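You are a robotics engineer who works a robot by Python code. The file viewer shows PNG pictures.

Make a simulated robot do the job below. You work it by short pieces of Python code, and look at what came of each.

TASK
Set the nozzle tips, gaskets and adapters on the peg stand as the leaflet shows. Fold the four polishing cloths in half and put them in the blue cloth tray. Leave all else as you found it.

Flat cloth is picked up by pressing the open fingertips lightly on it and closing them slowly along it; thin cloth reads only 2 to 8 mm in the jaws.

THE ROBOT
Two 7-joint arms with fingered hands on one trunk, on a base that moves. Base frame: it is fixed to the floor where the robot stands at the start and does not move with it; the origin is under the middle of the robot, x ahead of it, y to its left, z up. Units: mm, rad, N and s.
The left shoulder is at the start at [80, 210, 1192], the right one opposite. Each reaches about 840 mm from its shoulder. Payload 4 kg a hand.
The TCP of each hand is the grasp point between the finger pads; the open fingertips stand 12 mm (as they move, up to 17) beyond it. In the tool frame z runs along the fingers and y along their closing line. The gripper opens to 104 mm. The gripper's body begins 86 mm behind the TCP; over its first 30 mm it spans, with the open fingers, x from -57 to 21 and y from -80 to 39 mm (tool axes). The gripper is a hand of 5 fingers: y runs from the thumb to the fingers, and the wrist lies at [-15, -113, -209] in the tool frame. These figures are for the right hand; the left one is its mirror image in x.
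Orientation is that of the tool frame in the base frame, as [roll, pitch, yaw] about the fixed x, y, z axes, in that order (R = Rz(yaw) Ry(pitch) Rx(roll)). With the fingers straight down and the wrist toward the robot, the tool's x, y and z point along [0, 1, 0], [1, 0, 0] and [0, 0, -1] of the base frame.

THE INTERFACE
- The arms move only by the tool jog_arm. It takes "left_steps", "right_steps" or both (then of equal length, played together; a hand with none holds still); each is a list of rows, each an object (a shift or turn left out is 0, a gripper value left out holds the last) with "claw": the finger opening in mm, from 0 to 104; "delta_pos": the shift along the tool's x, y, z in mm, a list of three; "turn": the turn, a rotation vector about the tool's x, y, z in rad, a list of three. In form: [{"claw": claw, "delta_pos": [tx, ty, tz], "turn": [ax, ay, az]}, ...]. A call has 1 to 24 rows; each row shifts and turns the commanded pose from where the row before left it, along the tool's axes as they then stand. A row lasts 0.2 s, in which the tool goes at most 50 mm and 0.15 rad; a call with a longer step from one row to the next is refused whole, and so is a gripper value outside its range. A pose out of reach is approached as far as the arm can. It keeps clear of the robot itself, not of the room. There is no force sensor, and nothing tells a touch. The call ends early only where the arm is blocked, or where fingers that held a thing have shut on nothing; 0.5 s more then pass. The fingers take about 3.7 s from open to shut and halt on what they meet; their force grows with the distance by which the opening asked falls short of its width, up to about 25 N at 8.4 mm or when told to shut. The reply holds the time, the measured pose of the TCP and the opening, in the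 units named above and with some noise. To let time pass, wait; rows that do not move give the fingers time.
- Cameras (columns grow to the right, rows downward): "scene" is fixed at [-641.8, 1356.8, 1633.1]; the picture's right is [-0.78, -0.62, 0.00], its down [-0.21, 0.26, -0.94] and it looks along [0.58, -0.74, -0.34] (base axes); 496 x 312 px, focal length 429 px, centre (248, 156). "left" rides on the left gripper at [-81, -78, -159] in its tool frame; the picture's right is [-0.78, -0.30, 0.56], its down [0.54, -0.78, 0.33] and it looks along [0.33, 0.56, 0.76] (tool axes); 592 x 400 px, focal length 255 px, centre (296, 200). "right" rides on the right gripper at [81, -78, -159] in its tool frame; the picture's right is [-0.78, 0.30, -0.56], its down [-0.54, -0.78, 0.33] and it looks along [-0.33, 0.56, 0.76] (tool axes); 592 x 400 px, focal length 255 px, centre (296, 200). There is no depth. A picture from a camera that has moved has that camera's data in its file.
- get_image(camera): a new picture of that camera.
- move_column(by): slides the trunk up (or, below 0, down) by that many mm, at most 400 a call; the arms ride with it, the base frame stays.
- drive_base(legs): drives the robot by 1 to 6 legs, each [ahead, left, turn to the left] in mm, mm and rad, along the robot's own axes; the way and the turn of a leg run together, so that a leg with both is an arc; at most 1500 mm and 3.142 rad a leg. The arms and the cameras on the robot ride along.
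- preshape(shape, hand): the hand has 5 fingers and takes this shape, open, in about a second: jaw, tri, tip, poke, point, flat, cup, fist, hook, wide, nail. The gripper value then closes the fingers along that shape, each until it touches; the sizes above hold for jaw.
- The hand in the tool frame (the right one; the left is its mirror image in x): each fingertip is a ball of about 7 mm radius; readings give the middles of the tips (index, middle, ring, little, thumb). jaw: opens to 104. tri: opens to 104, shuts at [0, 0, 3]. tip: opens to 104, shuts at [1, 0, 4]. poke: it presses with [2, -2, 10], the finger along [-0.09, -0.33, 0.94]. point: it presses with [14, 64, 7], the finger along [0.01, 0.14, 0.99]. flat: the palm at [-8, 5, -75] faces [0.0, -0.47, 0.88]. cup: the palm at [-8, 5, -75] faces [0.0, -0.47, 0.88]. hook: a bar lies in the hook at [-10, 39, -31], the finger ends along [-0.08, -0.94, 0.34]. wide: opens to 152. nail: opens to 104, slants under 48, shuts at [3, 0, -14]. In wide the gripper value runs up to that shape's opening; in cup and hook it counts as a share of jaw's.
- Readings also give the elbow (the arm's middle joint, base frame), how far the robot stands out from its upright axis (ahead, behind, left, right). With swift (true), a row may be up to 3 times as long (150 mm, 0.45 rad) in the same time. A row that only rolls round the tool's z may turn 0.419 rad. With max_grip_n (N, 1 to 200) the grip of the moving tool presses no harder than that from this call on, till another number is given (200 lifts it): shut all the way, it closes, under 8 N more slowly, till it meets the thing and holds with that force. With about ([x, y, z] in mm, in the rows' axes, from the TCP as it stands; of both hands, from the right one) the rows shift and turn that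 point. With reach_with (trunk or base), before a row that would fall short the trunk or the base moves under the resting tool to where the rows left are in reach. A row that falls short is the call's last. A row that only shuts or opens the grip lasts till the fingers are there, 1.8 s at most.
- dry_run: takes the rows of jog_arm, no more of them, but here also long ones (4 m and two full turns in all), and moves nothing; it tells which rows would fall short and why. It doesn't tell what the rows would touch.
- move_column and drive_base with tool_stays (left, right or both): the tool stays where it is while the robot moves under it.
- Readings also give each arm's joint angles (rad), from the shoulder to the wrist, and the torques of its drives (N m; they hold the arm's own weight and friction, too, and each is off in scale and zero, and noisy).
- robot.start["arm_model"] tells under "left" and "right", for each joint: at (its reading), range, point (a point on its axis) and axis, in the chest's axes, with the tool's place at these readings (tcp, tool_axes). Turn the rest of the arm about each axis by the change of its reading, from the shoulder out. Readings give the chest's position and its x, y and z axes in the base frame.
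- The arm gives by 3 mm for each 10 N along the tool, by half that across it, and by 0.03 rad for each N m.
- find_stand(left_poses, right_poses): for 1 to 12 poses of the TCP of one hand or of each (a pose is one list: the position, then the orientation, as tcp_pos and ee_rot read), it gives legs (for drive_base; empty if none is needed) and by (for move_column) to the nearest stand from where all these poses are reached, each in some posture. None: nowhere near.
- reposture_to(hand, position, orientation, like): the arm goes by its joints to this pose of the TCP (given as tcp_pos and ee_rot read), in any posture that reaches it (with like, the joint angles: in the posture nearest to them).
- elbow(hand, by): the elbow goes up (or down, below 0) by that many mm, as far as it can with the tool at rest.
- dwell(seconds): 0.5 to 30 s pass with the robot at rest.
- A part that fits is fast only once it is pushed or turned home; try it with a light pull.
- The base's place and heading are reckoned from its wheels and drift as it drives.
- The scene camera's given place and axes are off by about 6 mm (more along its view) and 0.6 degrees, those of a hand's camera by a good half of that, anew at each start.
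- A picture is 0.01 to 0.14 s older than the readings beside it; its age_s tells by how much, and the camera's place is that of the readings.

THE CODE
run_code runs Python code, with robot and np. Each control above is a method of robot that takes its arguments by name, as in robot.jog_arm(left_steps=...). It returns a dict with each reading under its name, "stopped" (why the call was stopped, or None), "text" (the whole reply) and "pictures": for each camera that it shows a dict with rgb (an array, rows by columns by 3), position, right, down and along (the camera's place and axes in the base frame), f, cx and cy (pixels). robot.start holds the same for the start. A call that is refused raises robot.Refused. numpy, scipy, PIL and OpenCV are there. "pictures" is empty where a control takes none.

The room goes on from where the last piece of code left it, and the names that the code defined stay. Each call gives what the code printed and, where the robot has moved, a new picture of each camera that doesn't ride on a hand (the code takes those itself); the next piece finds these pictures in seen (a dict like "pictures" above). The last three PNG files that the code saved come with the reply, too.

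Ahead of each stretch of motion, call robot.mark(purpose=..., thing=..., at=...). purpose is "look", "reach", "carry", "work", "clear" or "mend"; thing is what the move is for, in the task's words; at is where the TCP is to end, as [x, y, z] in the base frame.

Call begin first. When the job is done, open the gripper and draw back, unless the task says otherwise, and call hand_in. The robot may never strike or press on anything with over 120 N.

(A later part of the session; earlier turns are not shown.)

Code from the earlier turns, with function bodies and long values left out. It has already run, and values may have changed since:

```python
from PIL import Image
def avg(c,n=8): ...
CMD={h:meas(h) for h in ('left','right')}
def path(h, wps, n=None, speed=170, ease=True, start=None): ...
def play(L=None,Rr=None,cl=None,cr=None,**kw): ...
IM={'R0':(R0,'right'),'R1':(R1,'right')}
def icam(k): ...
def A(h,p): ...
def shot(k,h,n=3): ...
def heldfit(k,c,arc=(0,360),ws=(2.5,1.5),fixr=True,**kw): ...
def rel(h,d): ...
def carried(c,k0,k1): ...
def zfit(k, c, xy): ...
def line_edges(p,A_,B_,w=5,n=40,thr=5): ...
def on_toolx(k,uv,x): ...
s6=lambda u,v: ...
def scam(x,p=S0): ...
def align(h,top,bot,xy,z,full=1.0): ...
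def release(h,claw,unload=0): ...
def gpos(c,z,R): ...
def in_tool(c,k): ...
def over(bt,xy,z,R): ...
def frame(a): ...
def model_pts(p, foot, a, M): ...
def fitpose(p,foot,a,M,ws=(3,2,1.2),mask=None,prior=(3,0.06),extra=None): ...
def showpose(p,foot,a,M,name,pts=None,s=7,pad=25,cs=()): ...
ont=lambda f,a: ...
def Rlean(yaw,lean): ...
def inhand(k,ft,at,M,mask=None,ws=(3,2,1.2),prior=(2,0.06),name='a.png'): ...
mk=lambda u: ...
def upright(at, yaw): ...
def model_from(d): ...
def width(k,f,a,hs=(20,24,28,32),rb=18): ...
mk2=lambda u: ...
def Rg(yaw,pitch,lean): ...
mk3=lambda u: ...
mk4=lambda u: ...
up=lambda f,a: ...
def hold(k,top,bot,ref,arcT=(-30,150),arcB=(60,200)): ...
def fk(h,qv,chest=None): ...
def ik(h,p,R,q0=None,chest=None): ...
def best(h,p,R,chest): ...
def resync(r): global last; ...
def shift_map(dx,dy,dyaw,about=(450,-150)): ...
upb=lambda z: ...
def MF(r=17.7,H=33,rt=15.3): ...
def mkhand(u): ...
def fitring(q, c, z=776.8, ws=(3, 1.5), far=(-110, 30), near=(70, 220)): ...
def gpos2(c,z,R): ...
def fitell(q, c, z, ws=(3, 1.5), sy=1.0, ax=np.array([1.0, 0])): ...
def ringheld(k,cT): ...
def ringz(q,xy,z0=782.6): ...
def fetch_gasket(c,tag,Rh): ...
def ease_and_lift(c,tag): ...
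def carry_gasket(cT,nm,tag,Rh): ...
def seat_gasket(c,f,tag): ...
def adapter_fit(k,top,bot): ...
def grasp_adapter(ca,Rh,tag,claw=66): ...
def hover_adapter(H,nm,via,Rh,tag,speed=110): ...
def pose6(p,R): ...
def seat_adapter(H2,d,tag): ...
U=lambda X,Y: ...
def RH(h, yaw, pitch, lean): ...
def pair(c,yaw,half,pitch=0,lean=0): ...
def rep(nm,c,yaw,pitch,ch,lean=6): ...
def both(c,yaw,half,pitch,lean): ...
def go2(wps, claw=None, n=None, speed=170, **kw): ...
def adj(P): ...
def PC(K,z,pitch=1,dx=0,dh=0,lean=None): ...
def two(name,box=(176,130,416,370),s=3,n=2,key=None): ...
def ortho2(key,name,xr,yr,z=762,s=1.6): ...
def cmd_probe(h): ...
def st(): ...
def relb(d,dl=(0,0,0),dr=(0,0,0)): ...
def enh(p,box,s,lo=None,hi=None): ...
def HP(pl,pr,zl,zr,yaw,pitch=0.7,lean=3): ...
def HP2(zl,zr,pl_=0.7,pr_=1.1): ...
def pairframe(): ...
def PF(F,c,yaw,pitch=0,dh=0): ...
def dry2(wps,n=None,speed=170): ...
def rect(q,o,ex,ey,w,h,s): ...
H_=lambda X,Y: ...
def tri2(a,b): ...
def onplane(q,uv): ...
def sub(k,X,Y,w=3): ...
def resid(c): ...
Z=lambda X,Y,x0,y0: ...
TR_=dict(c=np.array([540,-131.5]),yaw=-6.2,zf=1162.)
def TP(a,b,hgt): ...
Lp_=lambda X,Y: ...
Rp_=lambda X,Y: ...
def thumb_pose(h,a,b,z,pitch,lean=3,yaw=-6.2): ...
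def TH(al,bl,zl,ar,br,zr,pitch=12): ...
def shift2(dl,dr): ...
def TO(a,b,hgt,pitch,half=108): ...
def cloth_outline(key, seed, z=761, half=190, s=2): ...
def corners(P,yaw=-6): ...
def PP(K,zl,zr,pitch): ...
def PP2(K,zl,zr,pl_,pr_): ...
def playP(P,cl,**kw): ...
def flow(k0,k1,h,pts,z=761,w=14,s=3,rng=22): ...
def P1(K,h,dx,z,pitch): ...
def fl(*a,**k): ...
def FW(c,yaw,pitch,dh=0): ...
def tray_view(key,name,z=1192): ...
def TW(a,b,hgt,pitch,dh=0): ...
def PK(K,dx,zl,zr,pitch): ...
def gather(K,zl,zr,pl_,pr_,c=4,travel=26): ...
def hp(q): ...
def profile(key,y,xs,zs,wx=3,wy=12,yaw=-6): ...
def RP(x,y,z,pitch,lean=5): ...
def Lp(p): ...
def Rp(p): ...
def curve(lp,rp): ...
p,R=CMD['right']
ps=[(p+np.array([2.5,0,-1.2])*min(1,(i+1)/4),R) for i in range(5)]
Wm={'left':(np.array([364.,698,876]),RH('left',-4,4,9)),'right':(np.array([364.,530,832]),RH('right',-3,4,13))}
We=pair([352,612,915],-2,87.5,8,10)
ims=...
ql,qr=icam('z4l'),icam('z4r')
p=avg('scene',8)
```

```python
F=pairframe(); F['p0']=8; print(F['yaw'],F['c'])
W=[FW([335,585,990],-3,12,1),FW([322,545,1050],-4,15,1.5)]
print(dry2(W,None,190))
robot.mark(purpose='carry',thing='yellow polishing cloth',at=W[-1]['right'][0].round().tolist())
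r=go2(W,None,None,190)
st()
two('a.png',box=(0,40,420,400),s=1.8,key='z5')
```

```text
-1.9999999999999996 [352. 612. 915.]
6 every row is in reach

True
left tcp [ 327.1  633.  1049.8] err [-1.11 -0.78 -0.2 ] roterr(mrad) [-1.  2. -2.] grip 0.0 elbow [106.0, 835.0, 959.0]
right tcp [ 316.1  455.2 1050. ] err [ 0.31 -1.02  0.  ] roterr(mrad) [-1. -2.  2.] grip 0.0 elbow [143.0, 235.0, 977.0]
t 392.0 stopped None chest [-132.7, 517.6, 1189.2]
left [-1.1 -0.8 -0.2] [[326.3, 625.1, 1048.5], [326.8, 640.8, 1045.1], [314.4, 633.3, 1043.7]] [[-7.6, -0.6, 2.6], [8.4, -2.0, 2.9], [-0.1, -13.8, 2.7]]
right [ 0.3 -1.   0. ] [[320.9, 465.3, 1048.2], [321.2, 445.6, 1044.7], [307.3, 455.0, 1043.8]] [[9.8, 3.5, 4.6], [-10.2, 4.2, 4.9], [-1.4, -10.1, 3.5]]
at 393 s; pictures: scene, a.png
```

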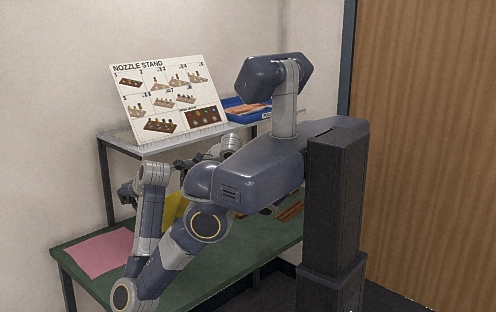

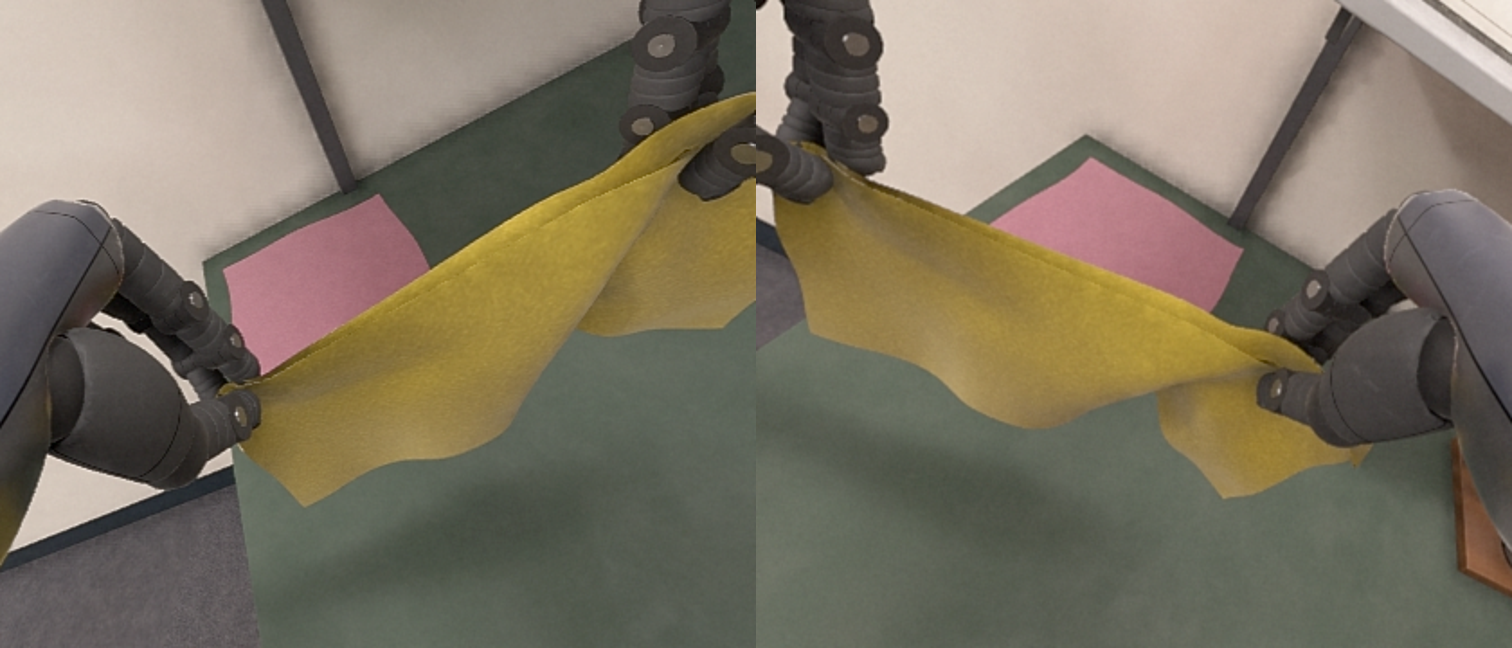

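```python
robot.mark(purpose='carry',thing='yellow polishing cloth',at=[316,-55,1320])
r=robot.move_column(by=270); resync(r)
r=robot.drive_base(legs=[[3,-509,0.002]]); resync(r)
shot('z6l','left',3); shot('z6r','right',3)
tray_view('z6','a.png')
ims=[Image.fromarray((255*(IM['z6'+k][0]['rgb']/255.)**0.8).astype(np.uint8)).resize((888,600),Image.BICUBIC) for k in 'lr']
I=Image.new('RGB',(1776,600)); I.paste(ims[0],(0,0)); I.paste(ims[1],(888,0)); I.save('b.png'); st()
```

```text
base [-133.4, 518.8, -0.002] stopped None L [327.8, 633.3, 1319.2] [2.878, 0.17, 1.454] R [316.0, 455.1, 1318.6] [2.874, -0.168, 1.549] chest [-131.9, 517.6, 1460.0]
base [-137.4, 36.9, -0.017] stopped None L [329.1, 148.9, 1319.8] [2.878, 0.169, 1.447] R [316.8, -29.0, 1319.4] [2.874, -0.17, 1.544] chest [-131.1, 35.9, 1460.0]
left [0. 0. 0.] [[328.2, 141.0, 1318.4], [328.9, 156.7, 1315.1], [316.4, 149.3, 1313.7]] [[-7.6, -0.6, 2.6], [8.4, -2.0, 2.9], [-0.1, -13.8, 2.7]]
right [0. 0. 0.] [[321.7, -18.9, 1317.6], [321.9, -38.6, 1314.1], [308.0, -29.1, 1313.2]] [[9.8, 3.5, 4.6], [-10.2, 4.2, 4.9], [-1.4, -10.1, 3.5]]
at 400 s; pictures: scene, a.png, b.png
```

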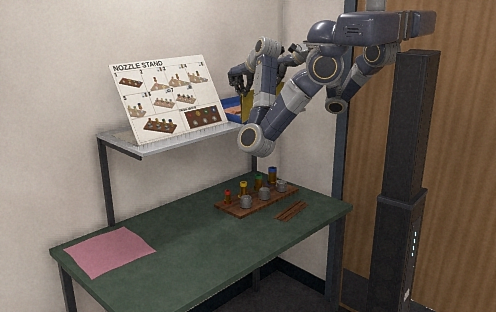

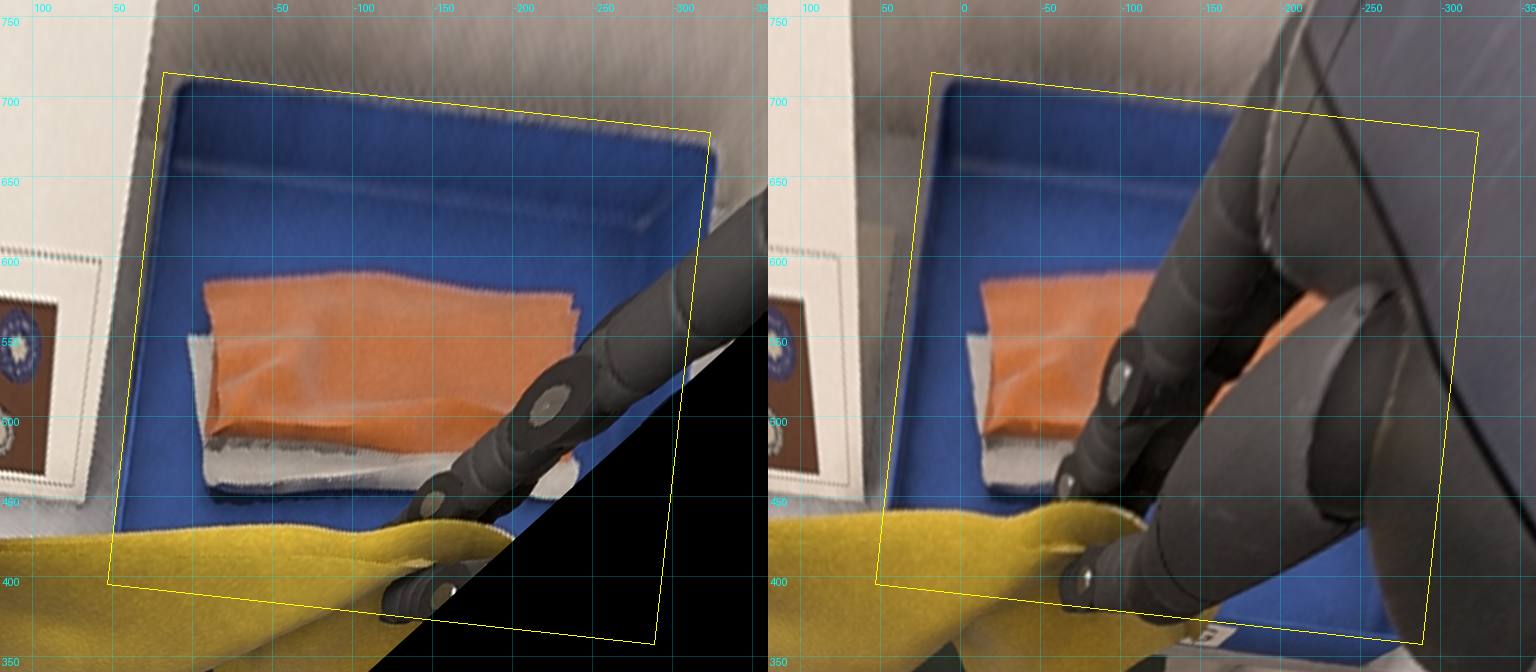

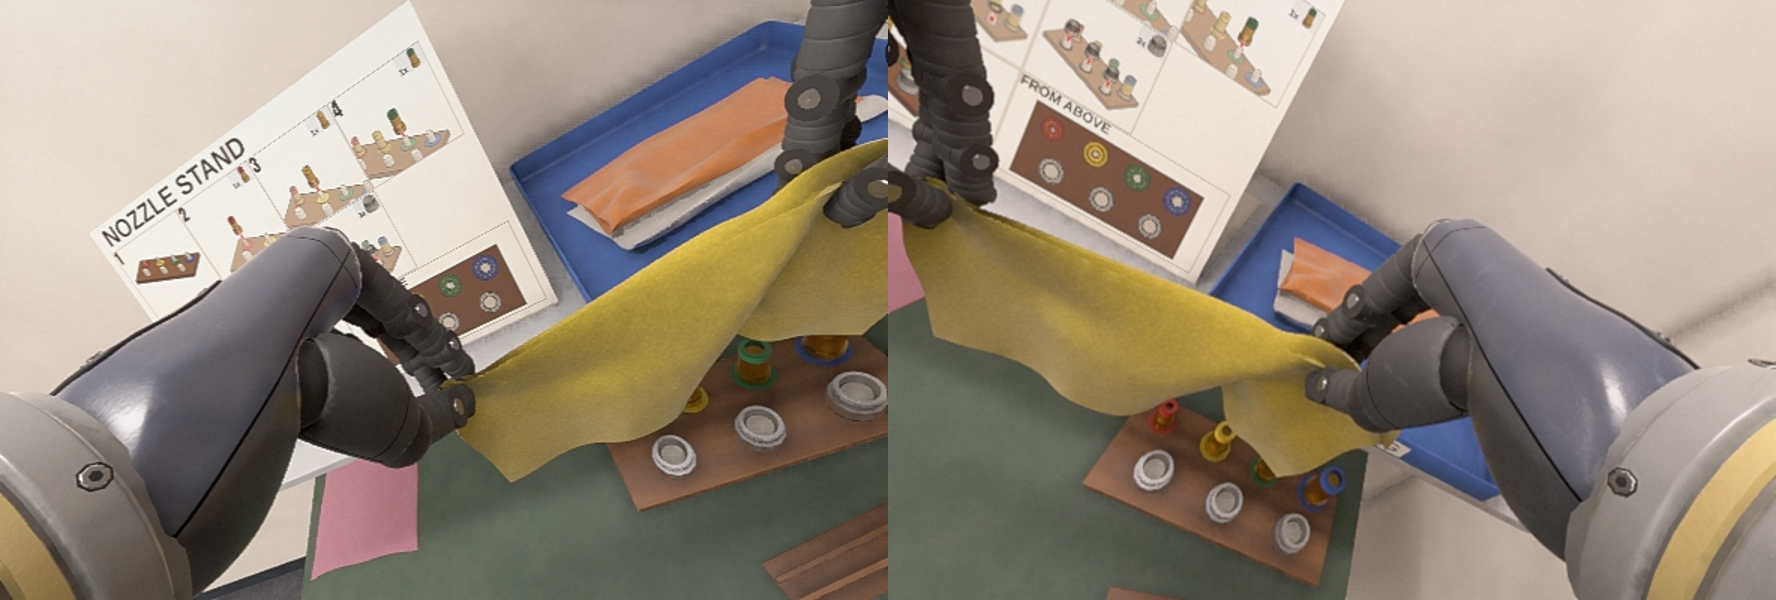

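```python
TR_['c']=np.array([534.,-141.])
def T2(a,b,hgt,pl_,pr_,ll,lr,half=89):
    return {'left':(TP(a,b+half,hgt),RH('left',TR_['yaw'],pl_,ll)),'right':(TP(a,b-half,hgt),RH('right',TR_['yaw'],pr_,lr))}
def camd(P):
    a=P['left'][0]+P['left'][1]@[-81,-78,-159]; b=P['right'][0]+P['right'][1]@[81,-78,-159]; return (a-b).round(0)
for (pl_,pr_,ll,lr) in [(18,18,10,10),(18,18,10,4),(18,18,10,0),(18,18,10,-4),(12,24,9,0),(24,12,9,0),(10,26,9,-3),(26,10,9,-3),(26,10,7,-5)]:
    W=[T2(-170,60,166,(15+pl_)/2,(15+pr_)/2,(10+ll)/2,(10+lr)/2),T2(-95,10,167,pl_,pr_,ll,lr)]
    print((pl_,pr_,ll,lr),camd(W[-1])); dry2(W,None,170)
```

```text
(18, 18, 10, 10) [ 8. 73.  0.]
8 every row is in reach

(18, 18, 10, 4) [ 4. 56.  6.]
8 every row is in reach

(18, 18, 10, 0) [ 1. 45. 11.]
8 every row is in reach

(18, 18, 10, -4) [-2. 34. 17.]
8 every row is in reach

(12, 24, 9, 0) [29. 39. 36.]
8 every row is in reach

(24, 12, 9, 0) [-26.  45. -16.]
8 every row is in reach

(10, 26, 9, -3) [35. 30. 49.]
8 every row is in reach

(26, 10, 9, -3) [-37.  38. -20.]
8 every row is in reach

(26, 10, 7, -5) [-38.  27. -19.]
8 every row is in reach
at 400 s; pictures: scene
```

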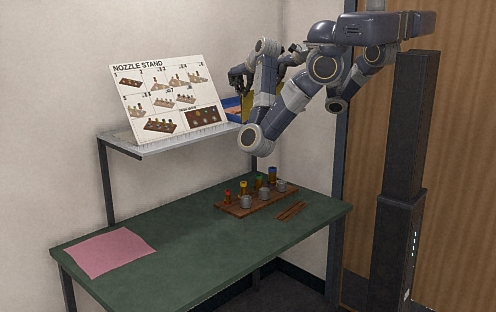

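```python
W=[T2(-175,70,166,14,20,10,5),T2(-100,12,170,14,26,9,0),T2(-10,2,166,16,29,9,-1),T2(42,2,146,17,30,9,-1)]
for w in W: print(camd(w),w['left'][0].round(),w['right'][0].round())
ok=dry2(W,None,170)
if ok:
    robot.mark(purpose='carry',thing='yellow polishing cloth',at=W[-1]['right'][0].round().tolist())
    r=go2(W,None,None,170)
    st()
    shot('z7l','left',3); shot('z7r','right',3)
    ims=[Image.fromarray((255*(IM['z7'+k][0]['rgb']/255.)**0.8).astype(np.uint8)).resize((1184,800),Image.BICUBIC) for k in 'lr']
    ims[0].save('a.png'); ims[1].save('b.png')
```

```text
[19. 57. 18.] [ 377.   36. 1328.] [ 358. -141. 1328.]
[27. 39. 37.] [ 445.  -30. 1332.] [ 426. -207. 1332.]
[27. 36. 42.] [ 534.  -49. 1328.] [ 515. -226. 1328.]
[26. 36. 42.] [ 586.  -55. 1308.] [ 566. -232. 1308.]
12 every row is in reach

left tcp [ 585.9  -53.9 1308.2] err [0.32 1.17 0.2 ] roterr(mrad) [-2. -2.  0.] grip 0.0 elbow [227.0, 213.0, 1354.0]
right tcp [ 565.6 -230.3 1307.8] err [-0.76  1.73 -0.2 ] roterr(mrad) [0. 0. 0.] grip 0.0 elbow [127.0, -311.0, 1266.0]
t 403.9 stopped None chest [-129.4, 35.5, 1460.7]
left [0.3 1.2 0.2] [[584.9, -61.8, 1306.7], [586.1, -46.0, 1303.6], [573.5, -53.1, 1301.6]] [[-7.6, -0.6, 2.6], [8.4, -2.0, 2.9], [-0.1, -13.8, 2.7]]
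right [-0.8  1.7 -0.2] [[572.0, -221.2, 1305.4], [570.5, -241.2, 1305.8], [558.5, -231.0, 1299.7]] [[9.8, 3.5, 4.6], [-10.2, 4.2, 4.9], [-1.4, -10.1, 3.5]]
at 405 s; pictures: scene, a.png, b.png
```

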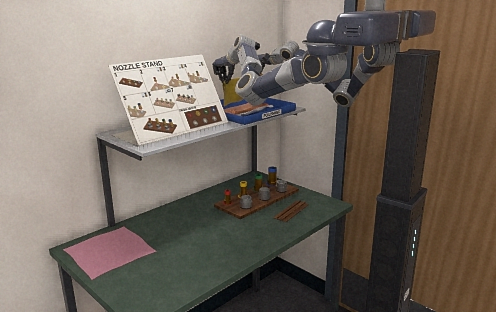

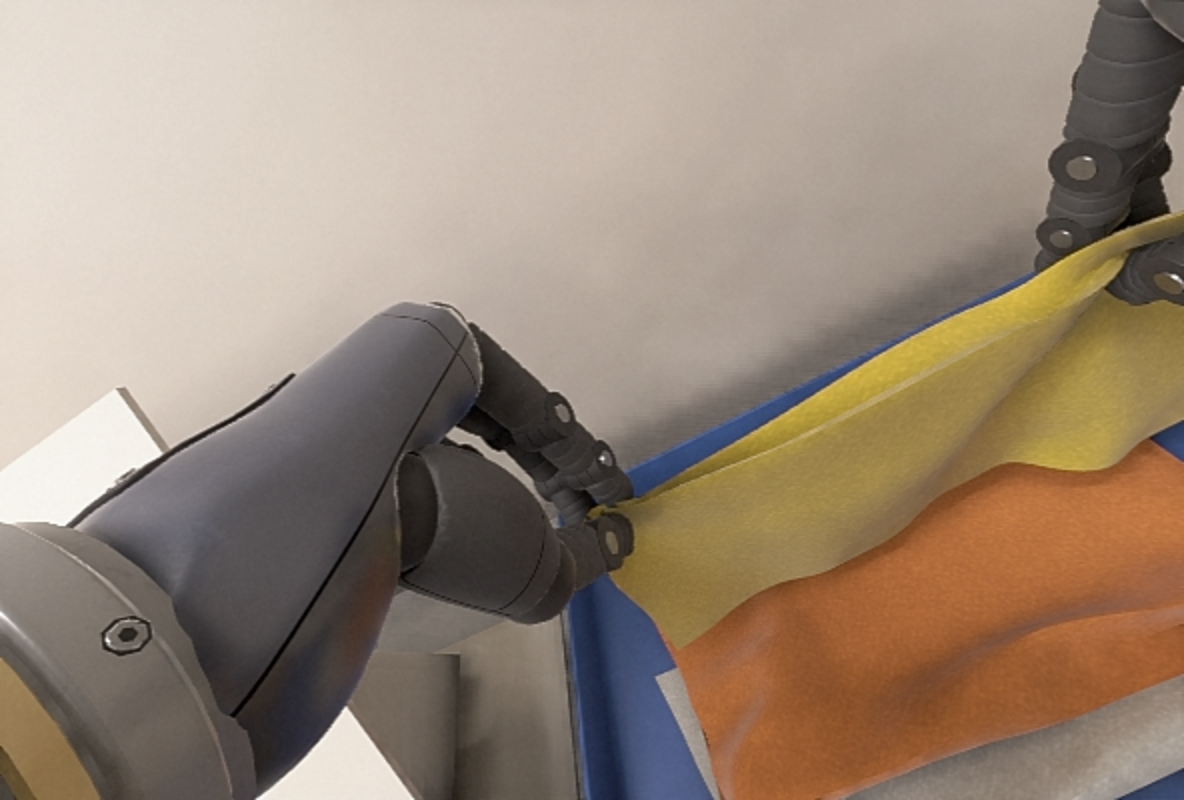

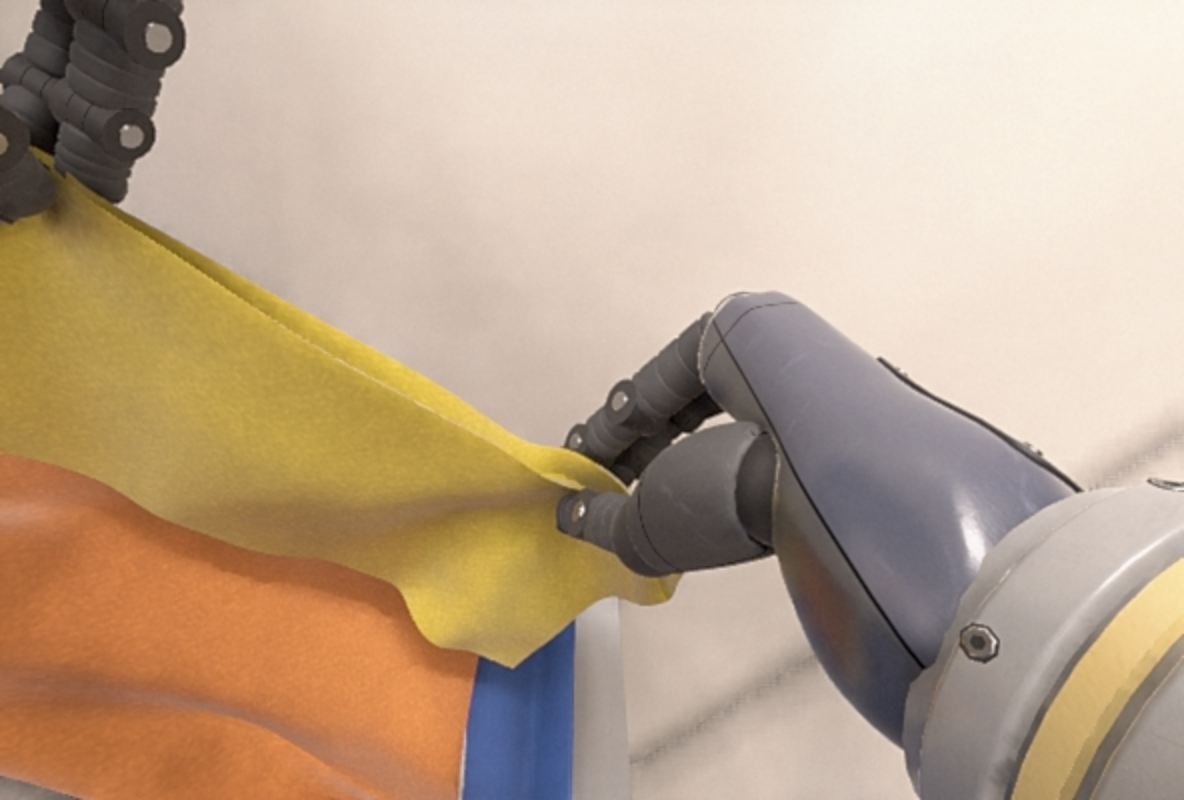

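```python
ql,qr=icam('z7l'),icam('z7r')
def hit(q,uv,z):
    d=q['along']+(uv[0]-q['cx'])/q['f']*q['right']+(uv[1]-q['cy'])/q['f']*q['down']; return q['position']+d*(z-q['position'][2])/d[2]
def ab(p):
    t=np.radians(TR_['yaw']); d=p[:2]-TR_['c']; return np.round([d@[np.cos(t),np.sin(t)],d@[-np.sin(t),np.cos(t)],p[2]-TR_['zf']],0)
for z in (1195,1205):
    print('NL',ab(hit(ql,np.array([680,649])/2,z)),'NR',ab(hit(qr,np.array([513,667])/2,z)),'mid',ab(hit(ql,np.array([900,530])/2,z)),ab(hit(qr,np.array([440,648])/2,z)),ab(hit(qr,np.array([390,582])/2,z)))
print('white crease/orange', [ab(hit(ql,np.array(p)/2,1172)) for p in [(655,677),(730,799)]])
print(profile('z7',-140,np.arange(470,600,8),np.arange(1158,1215,1.0),wx=4,wy=14))
```

```text
NL [ 30. 111.  33.] NR [  41. -130.   33.] mid [42. -6. 33.] [ 36. -90.  33.] [ 56. -58.  33.]
NL [ 26. 108.  43.] NR [  34. -124.   43.] mid [37. -5. 43.] [ 29. -86.  43.] [ 48. -55.  43.]
white crease/orange [array([ 32., 135.,  10.]), array([-26., 114.,  10.])]
[(470, 1158.0, 0.0), (478, 1158.0, 0.0), (486, 1211.0, 0.09), (494, 1177.0, 0.19), (502, 1172.0, 0.42), (510, 1182.0, 0.64), (518, 1183.0, 0.67), (526, 1181.0, 0.37), (534, 1172.0, 0.49), (542, 1170.0, 0.65), (550, 1171.0, 0.69), (558, 1171.0, 0.72), (566, 1171.0, 0.78), (574, 1205.0, 0.87), (582, 1198.0, 0.15), (590, 1160.0, 0.37), (598, 1165.0, 0.19)]
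at 405 s; pictures: none, as the robot has not moved
```

```python
W=[T2(36,2,121,17,30,9,-1),T2(0,2,98,15,28,9,-1),T2(-48,2,66,12,24,9,0),T2(-85,2,37,9,19,9,2),T2(-98,2,22,8,17,9,3)]
for w in W: print(camd(w))
ok=dry2(W,None,85)
if ok:
    robot.mark(purpose='work',thing='yellow polishing cloth',at=W[-1]['right'][0].round().tolist())
    r=go2(W,None,None,85)
    st()
    shot('z8l','left',3); shot('z8r','right',3)
    ims=[Image.fromarray((255*(IM['z8'+k][0]['rgb']/255.)**0.8).astype(np.uint8)).resize((1184,800),Image.BICUBIC) for k in 'lr']
    ims[0].save('a.png'); ims[1].save('b.png'); ortho2('z8','c.png',(370,680),(-320,40),z=1178,s=2.2)
```

```text
[26. 36. 42.]
[28. 36. 41.]
[29. 39. 36.]
[28. 45. 28.]
[27. 48. 24.]
13 every row is in reach

left tcp [ 446.4  -38.3 1184.5] err [-0.    1.65  0.5 ] roterr(mrad) [ 3. -4.  2.] grip 0.0 elbow [163.0, 259.0, 1250.0]
right tcp [ 426.6 -214.9 1183.7] err [-0.58  2.01 -0.3 ] roterr(mrad) [ 2. -2. -5.] grip 0.0 elbow [7.0, -275.0, 1184.0]
t 408.0 stopped None chest [-130.5, 35.8, 1459.6]
left [-0.   1.6  0.5] [[445.2, -46.1, 1183.0], [445.9, -30.3, 1180.1], [433.0, -38.3, 1179.9]] [[-7.6, -0.6, 2.6], [8.4, -2.0, 2.9], [-1.0, -13.8, 2.8]]
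right [-0.6  2.  -0.3] [[432.2, -205.4, 1180.8], [431.1, -225.4, 1179.7], [417.9, -215.1, 1177.3]] [[9.8, 3.5, 4.6], [-10.2, 4.2, 4.9], [-1.4, -10.1, 3.5]]
at 408 s; pictures: scene, a.png, b.png, c.png
```

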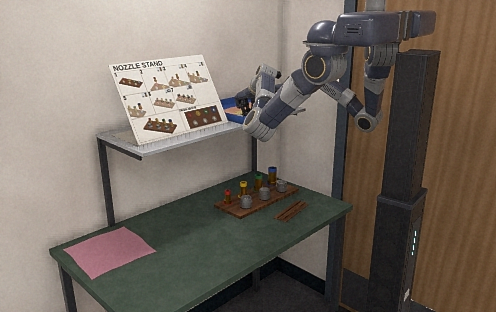

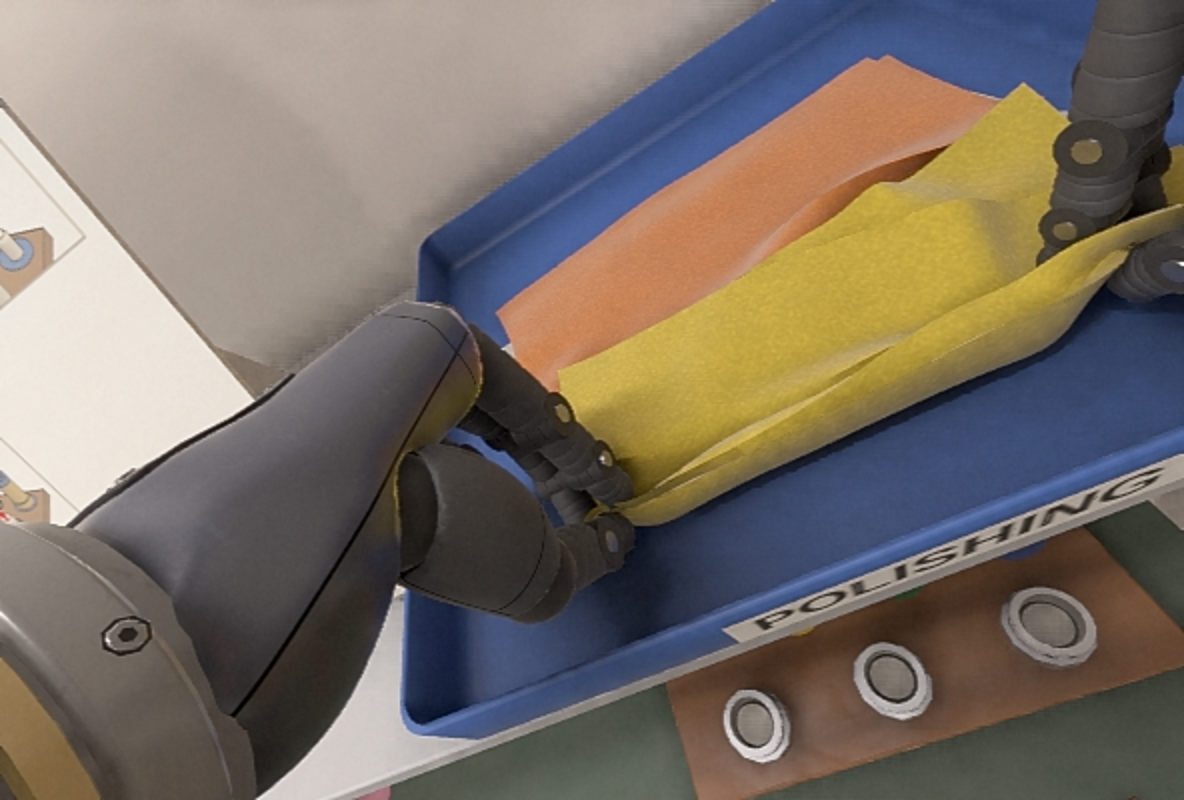

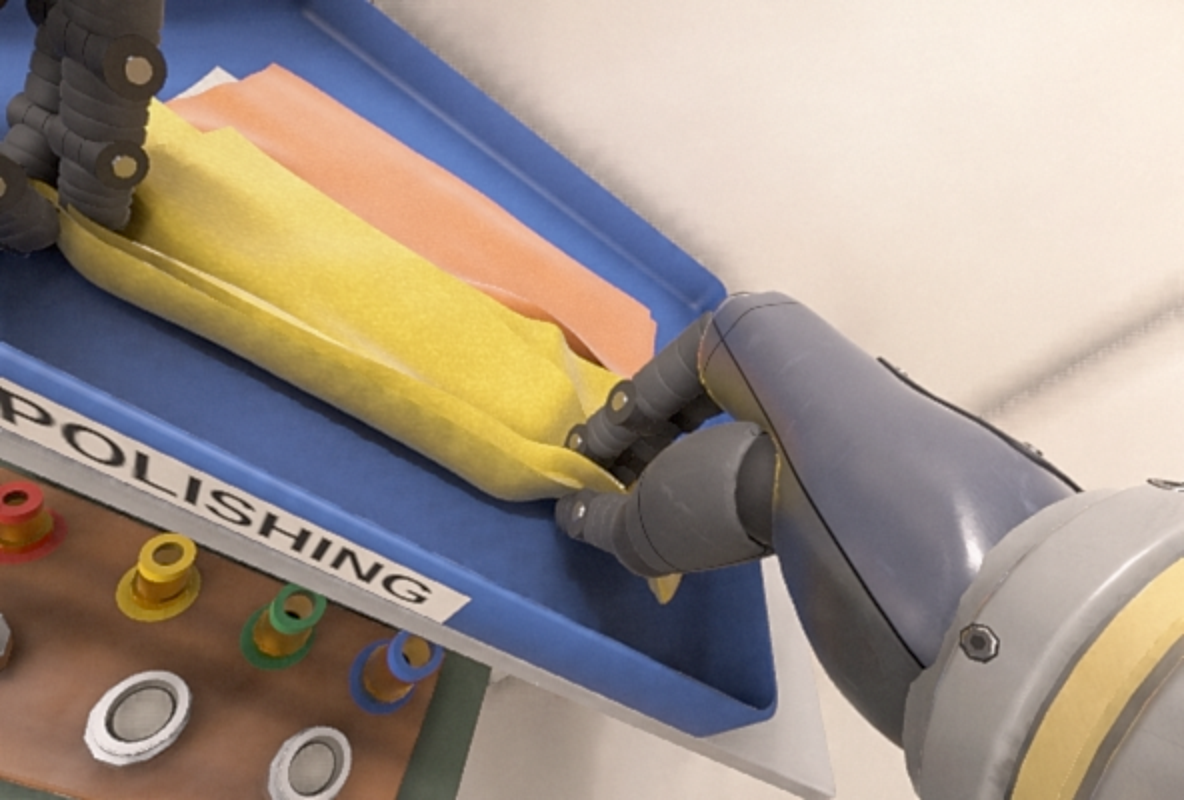

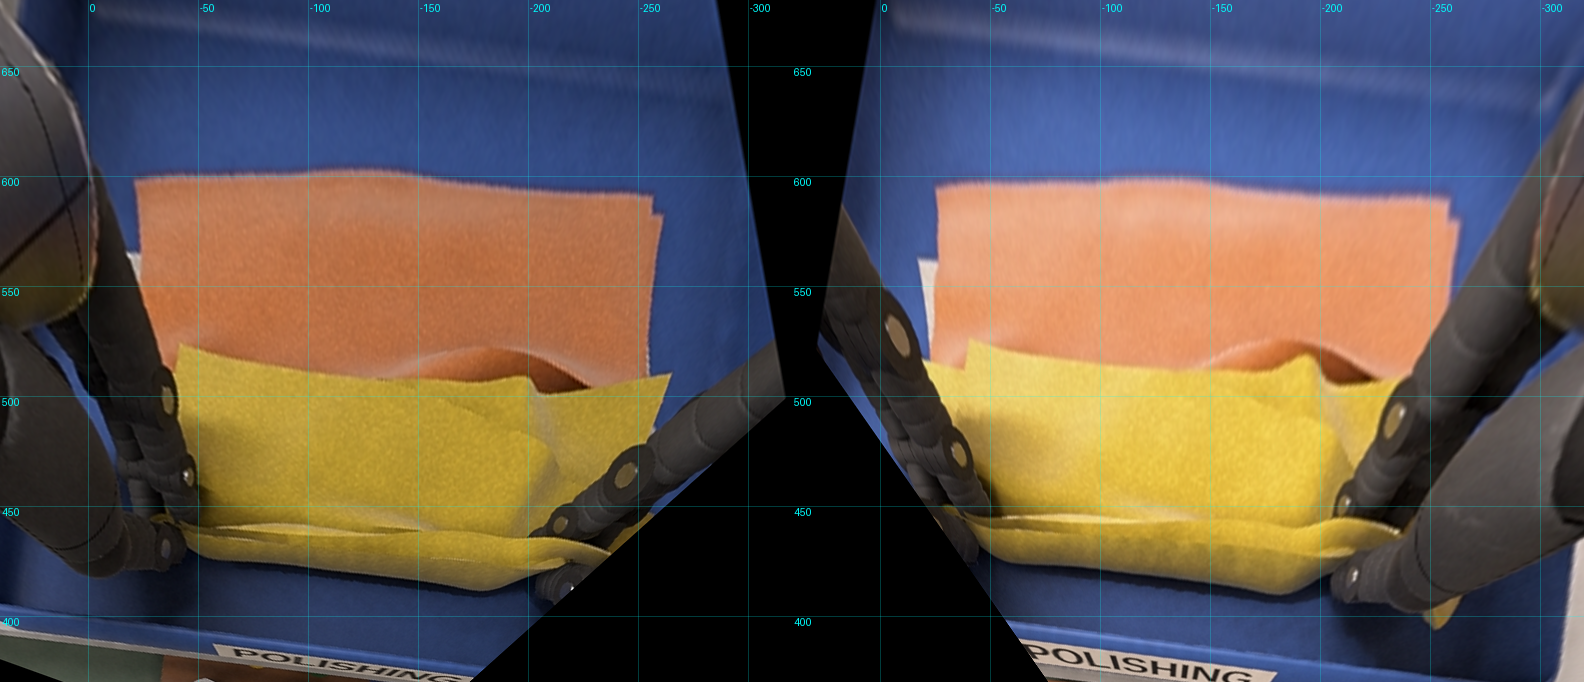

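```python
shot('z8l','left',8); shot('z8r','right',8)
def zoom(key,box,s,name,g=1.0):
    a=IM[key][0]['rgb'][box[1]:box[3],box[0]:box[2]].astype(float); lo,hi=np.percentile(a,1),np.percentile(a,99.5)
    im=Image.fromarray((255*np.clip((a-lo)/(hi-lo),0,1)**g).astype(np.uint8)); im.resize((im.width*s,im.height*s),Image.BICUBIC).save(name)
zoom('z8l',(380,20,592,180),6,'a.png'); zoom('z8r',(200,130,380,320),6,'b.png')
p=avg('scene',8)
Image.fromarray(p['rgb'].astype(np.uint8)).crop((205,70,305,135)).resize((1200,780),Image.BICUBIC).save('c.png')
```

```text
at 408 s; pictures: a.png, b.png, c.png
```

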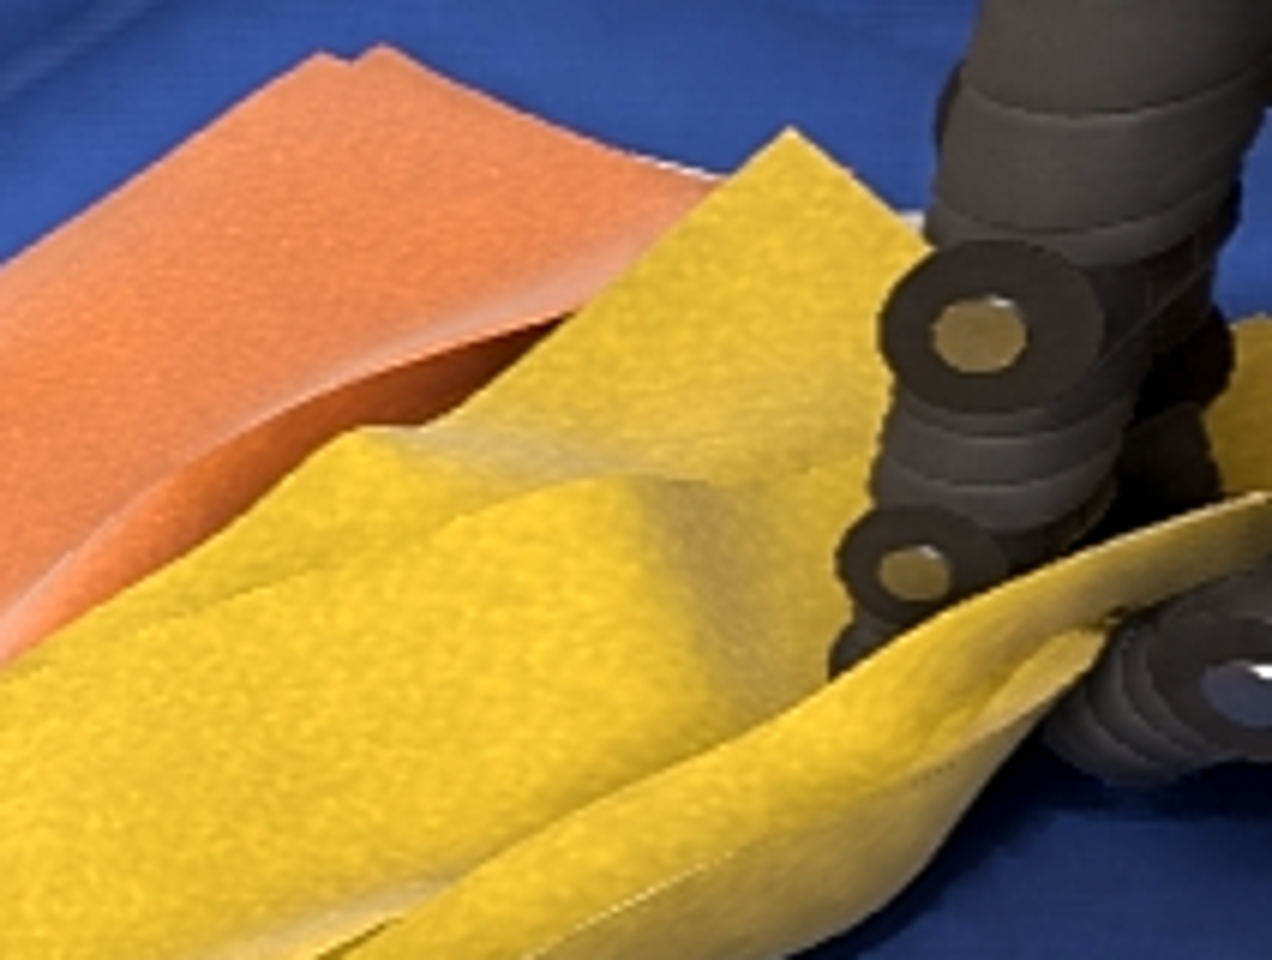

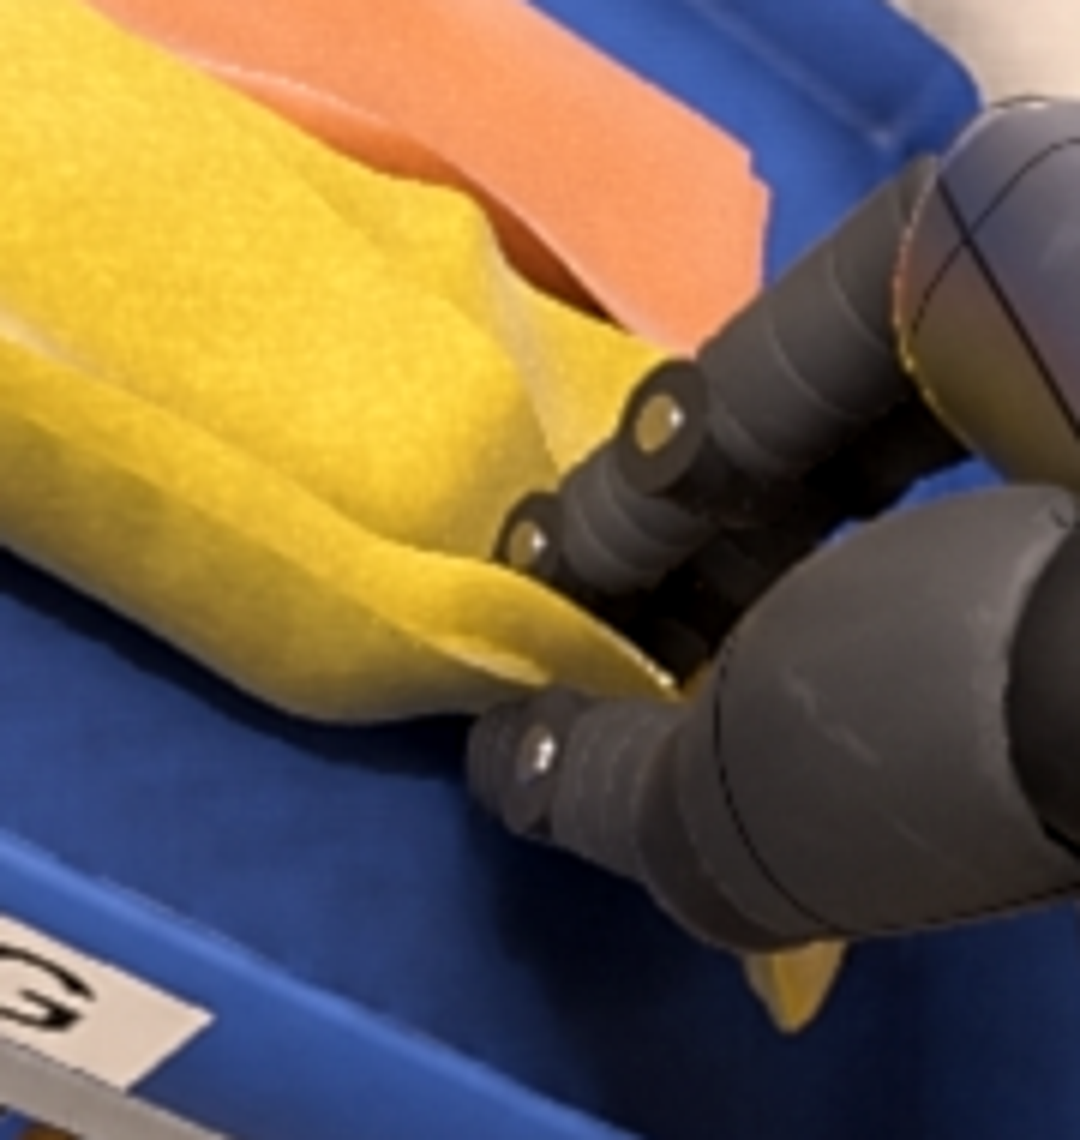

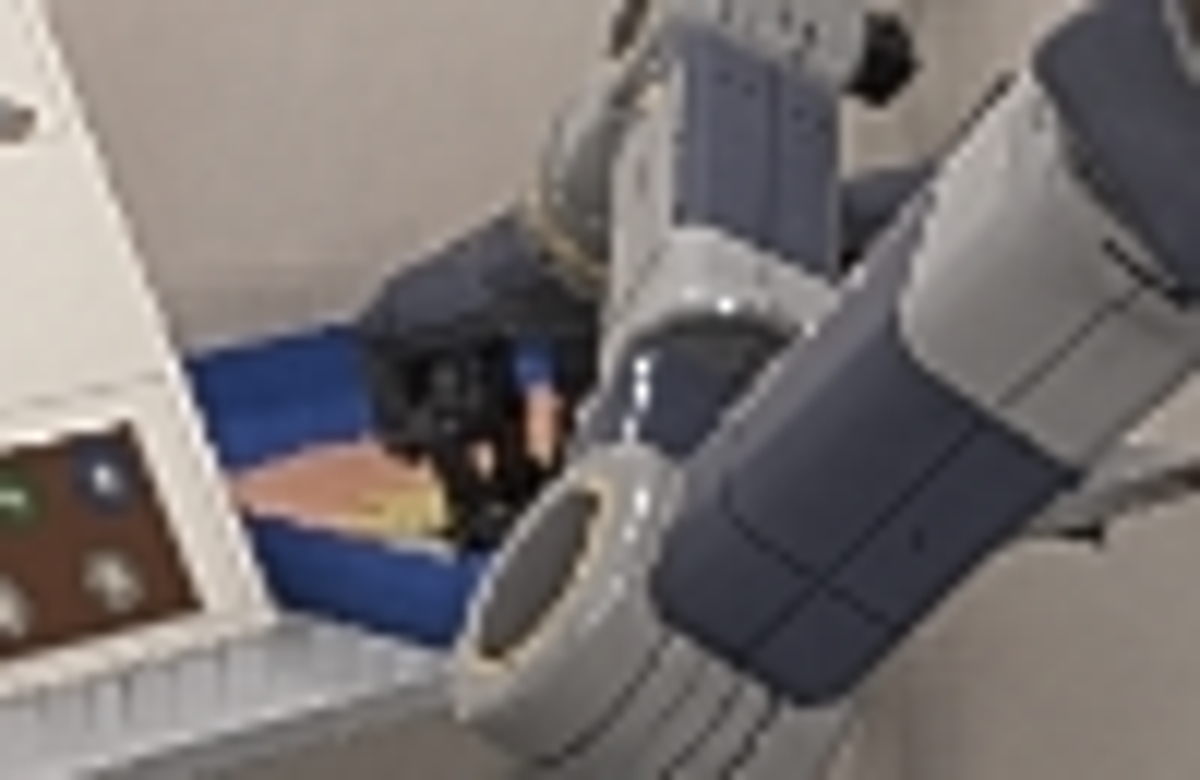

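```python
robot.mark(purpose='clear',thing='yellow polishing cloth',at=TP(-100,-92,62).round().tolist())
p,R=CMD['right']
ps=[(p+np.array([0.5,0,0.6])*(i+1),R) for i in range(5)]
up=path('right',[(TP(-98,-92,62),RH('right',TR_['yaw'],16,7))],5,start=ps[-1])
r=play(None,ps+up,None,[34]*10)
st()
shot('z9l','left',6); shot('z9r','right',6)
zoom('z9l',(380,20,592,200),6,'a.png'); zoom('z9r',(170,160,380,350),6,'b.png'); ortho2('z9','c.png',(370,600),(-320,0),z=1175,s=2.5)
```

```text
right tcp [ 426.5 -219.9 1224.1] err [-0.14  1.98  0.1 ] roterr(mrad) [-5.  0.  1.] grip 35.7 elbow [30.0, -296.0, 1199.0]
t 411.0 stopped None chest [-130.6, 35.7, 1459.7]
left [0.3 1.4 0.3] [[445.5, -46.3, 1182.8], [446.2, -30.5, 1179.9], [433.8, -37.4, 1179.6]] [[-7.6, -0.6, 2.6], [8.4, -2.0, 2.9], [0.1, -13.5, 2.8]]
right [-0.1  2.   0.1] [[451.8, -212.6, 1227.8], [450.5, -231.0, 1226.1], [404.1, -216.9, 1214.8]] [[9.5, 24.5, 4.3], [-9.0, 24.6, 4.0], [0.3, -24.3, 2.8]]
at 411 s; pictures: scene, a.png, b.png, c.png
```

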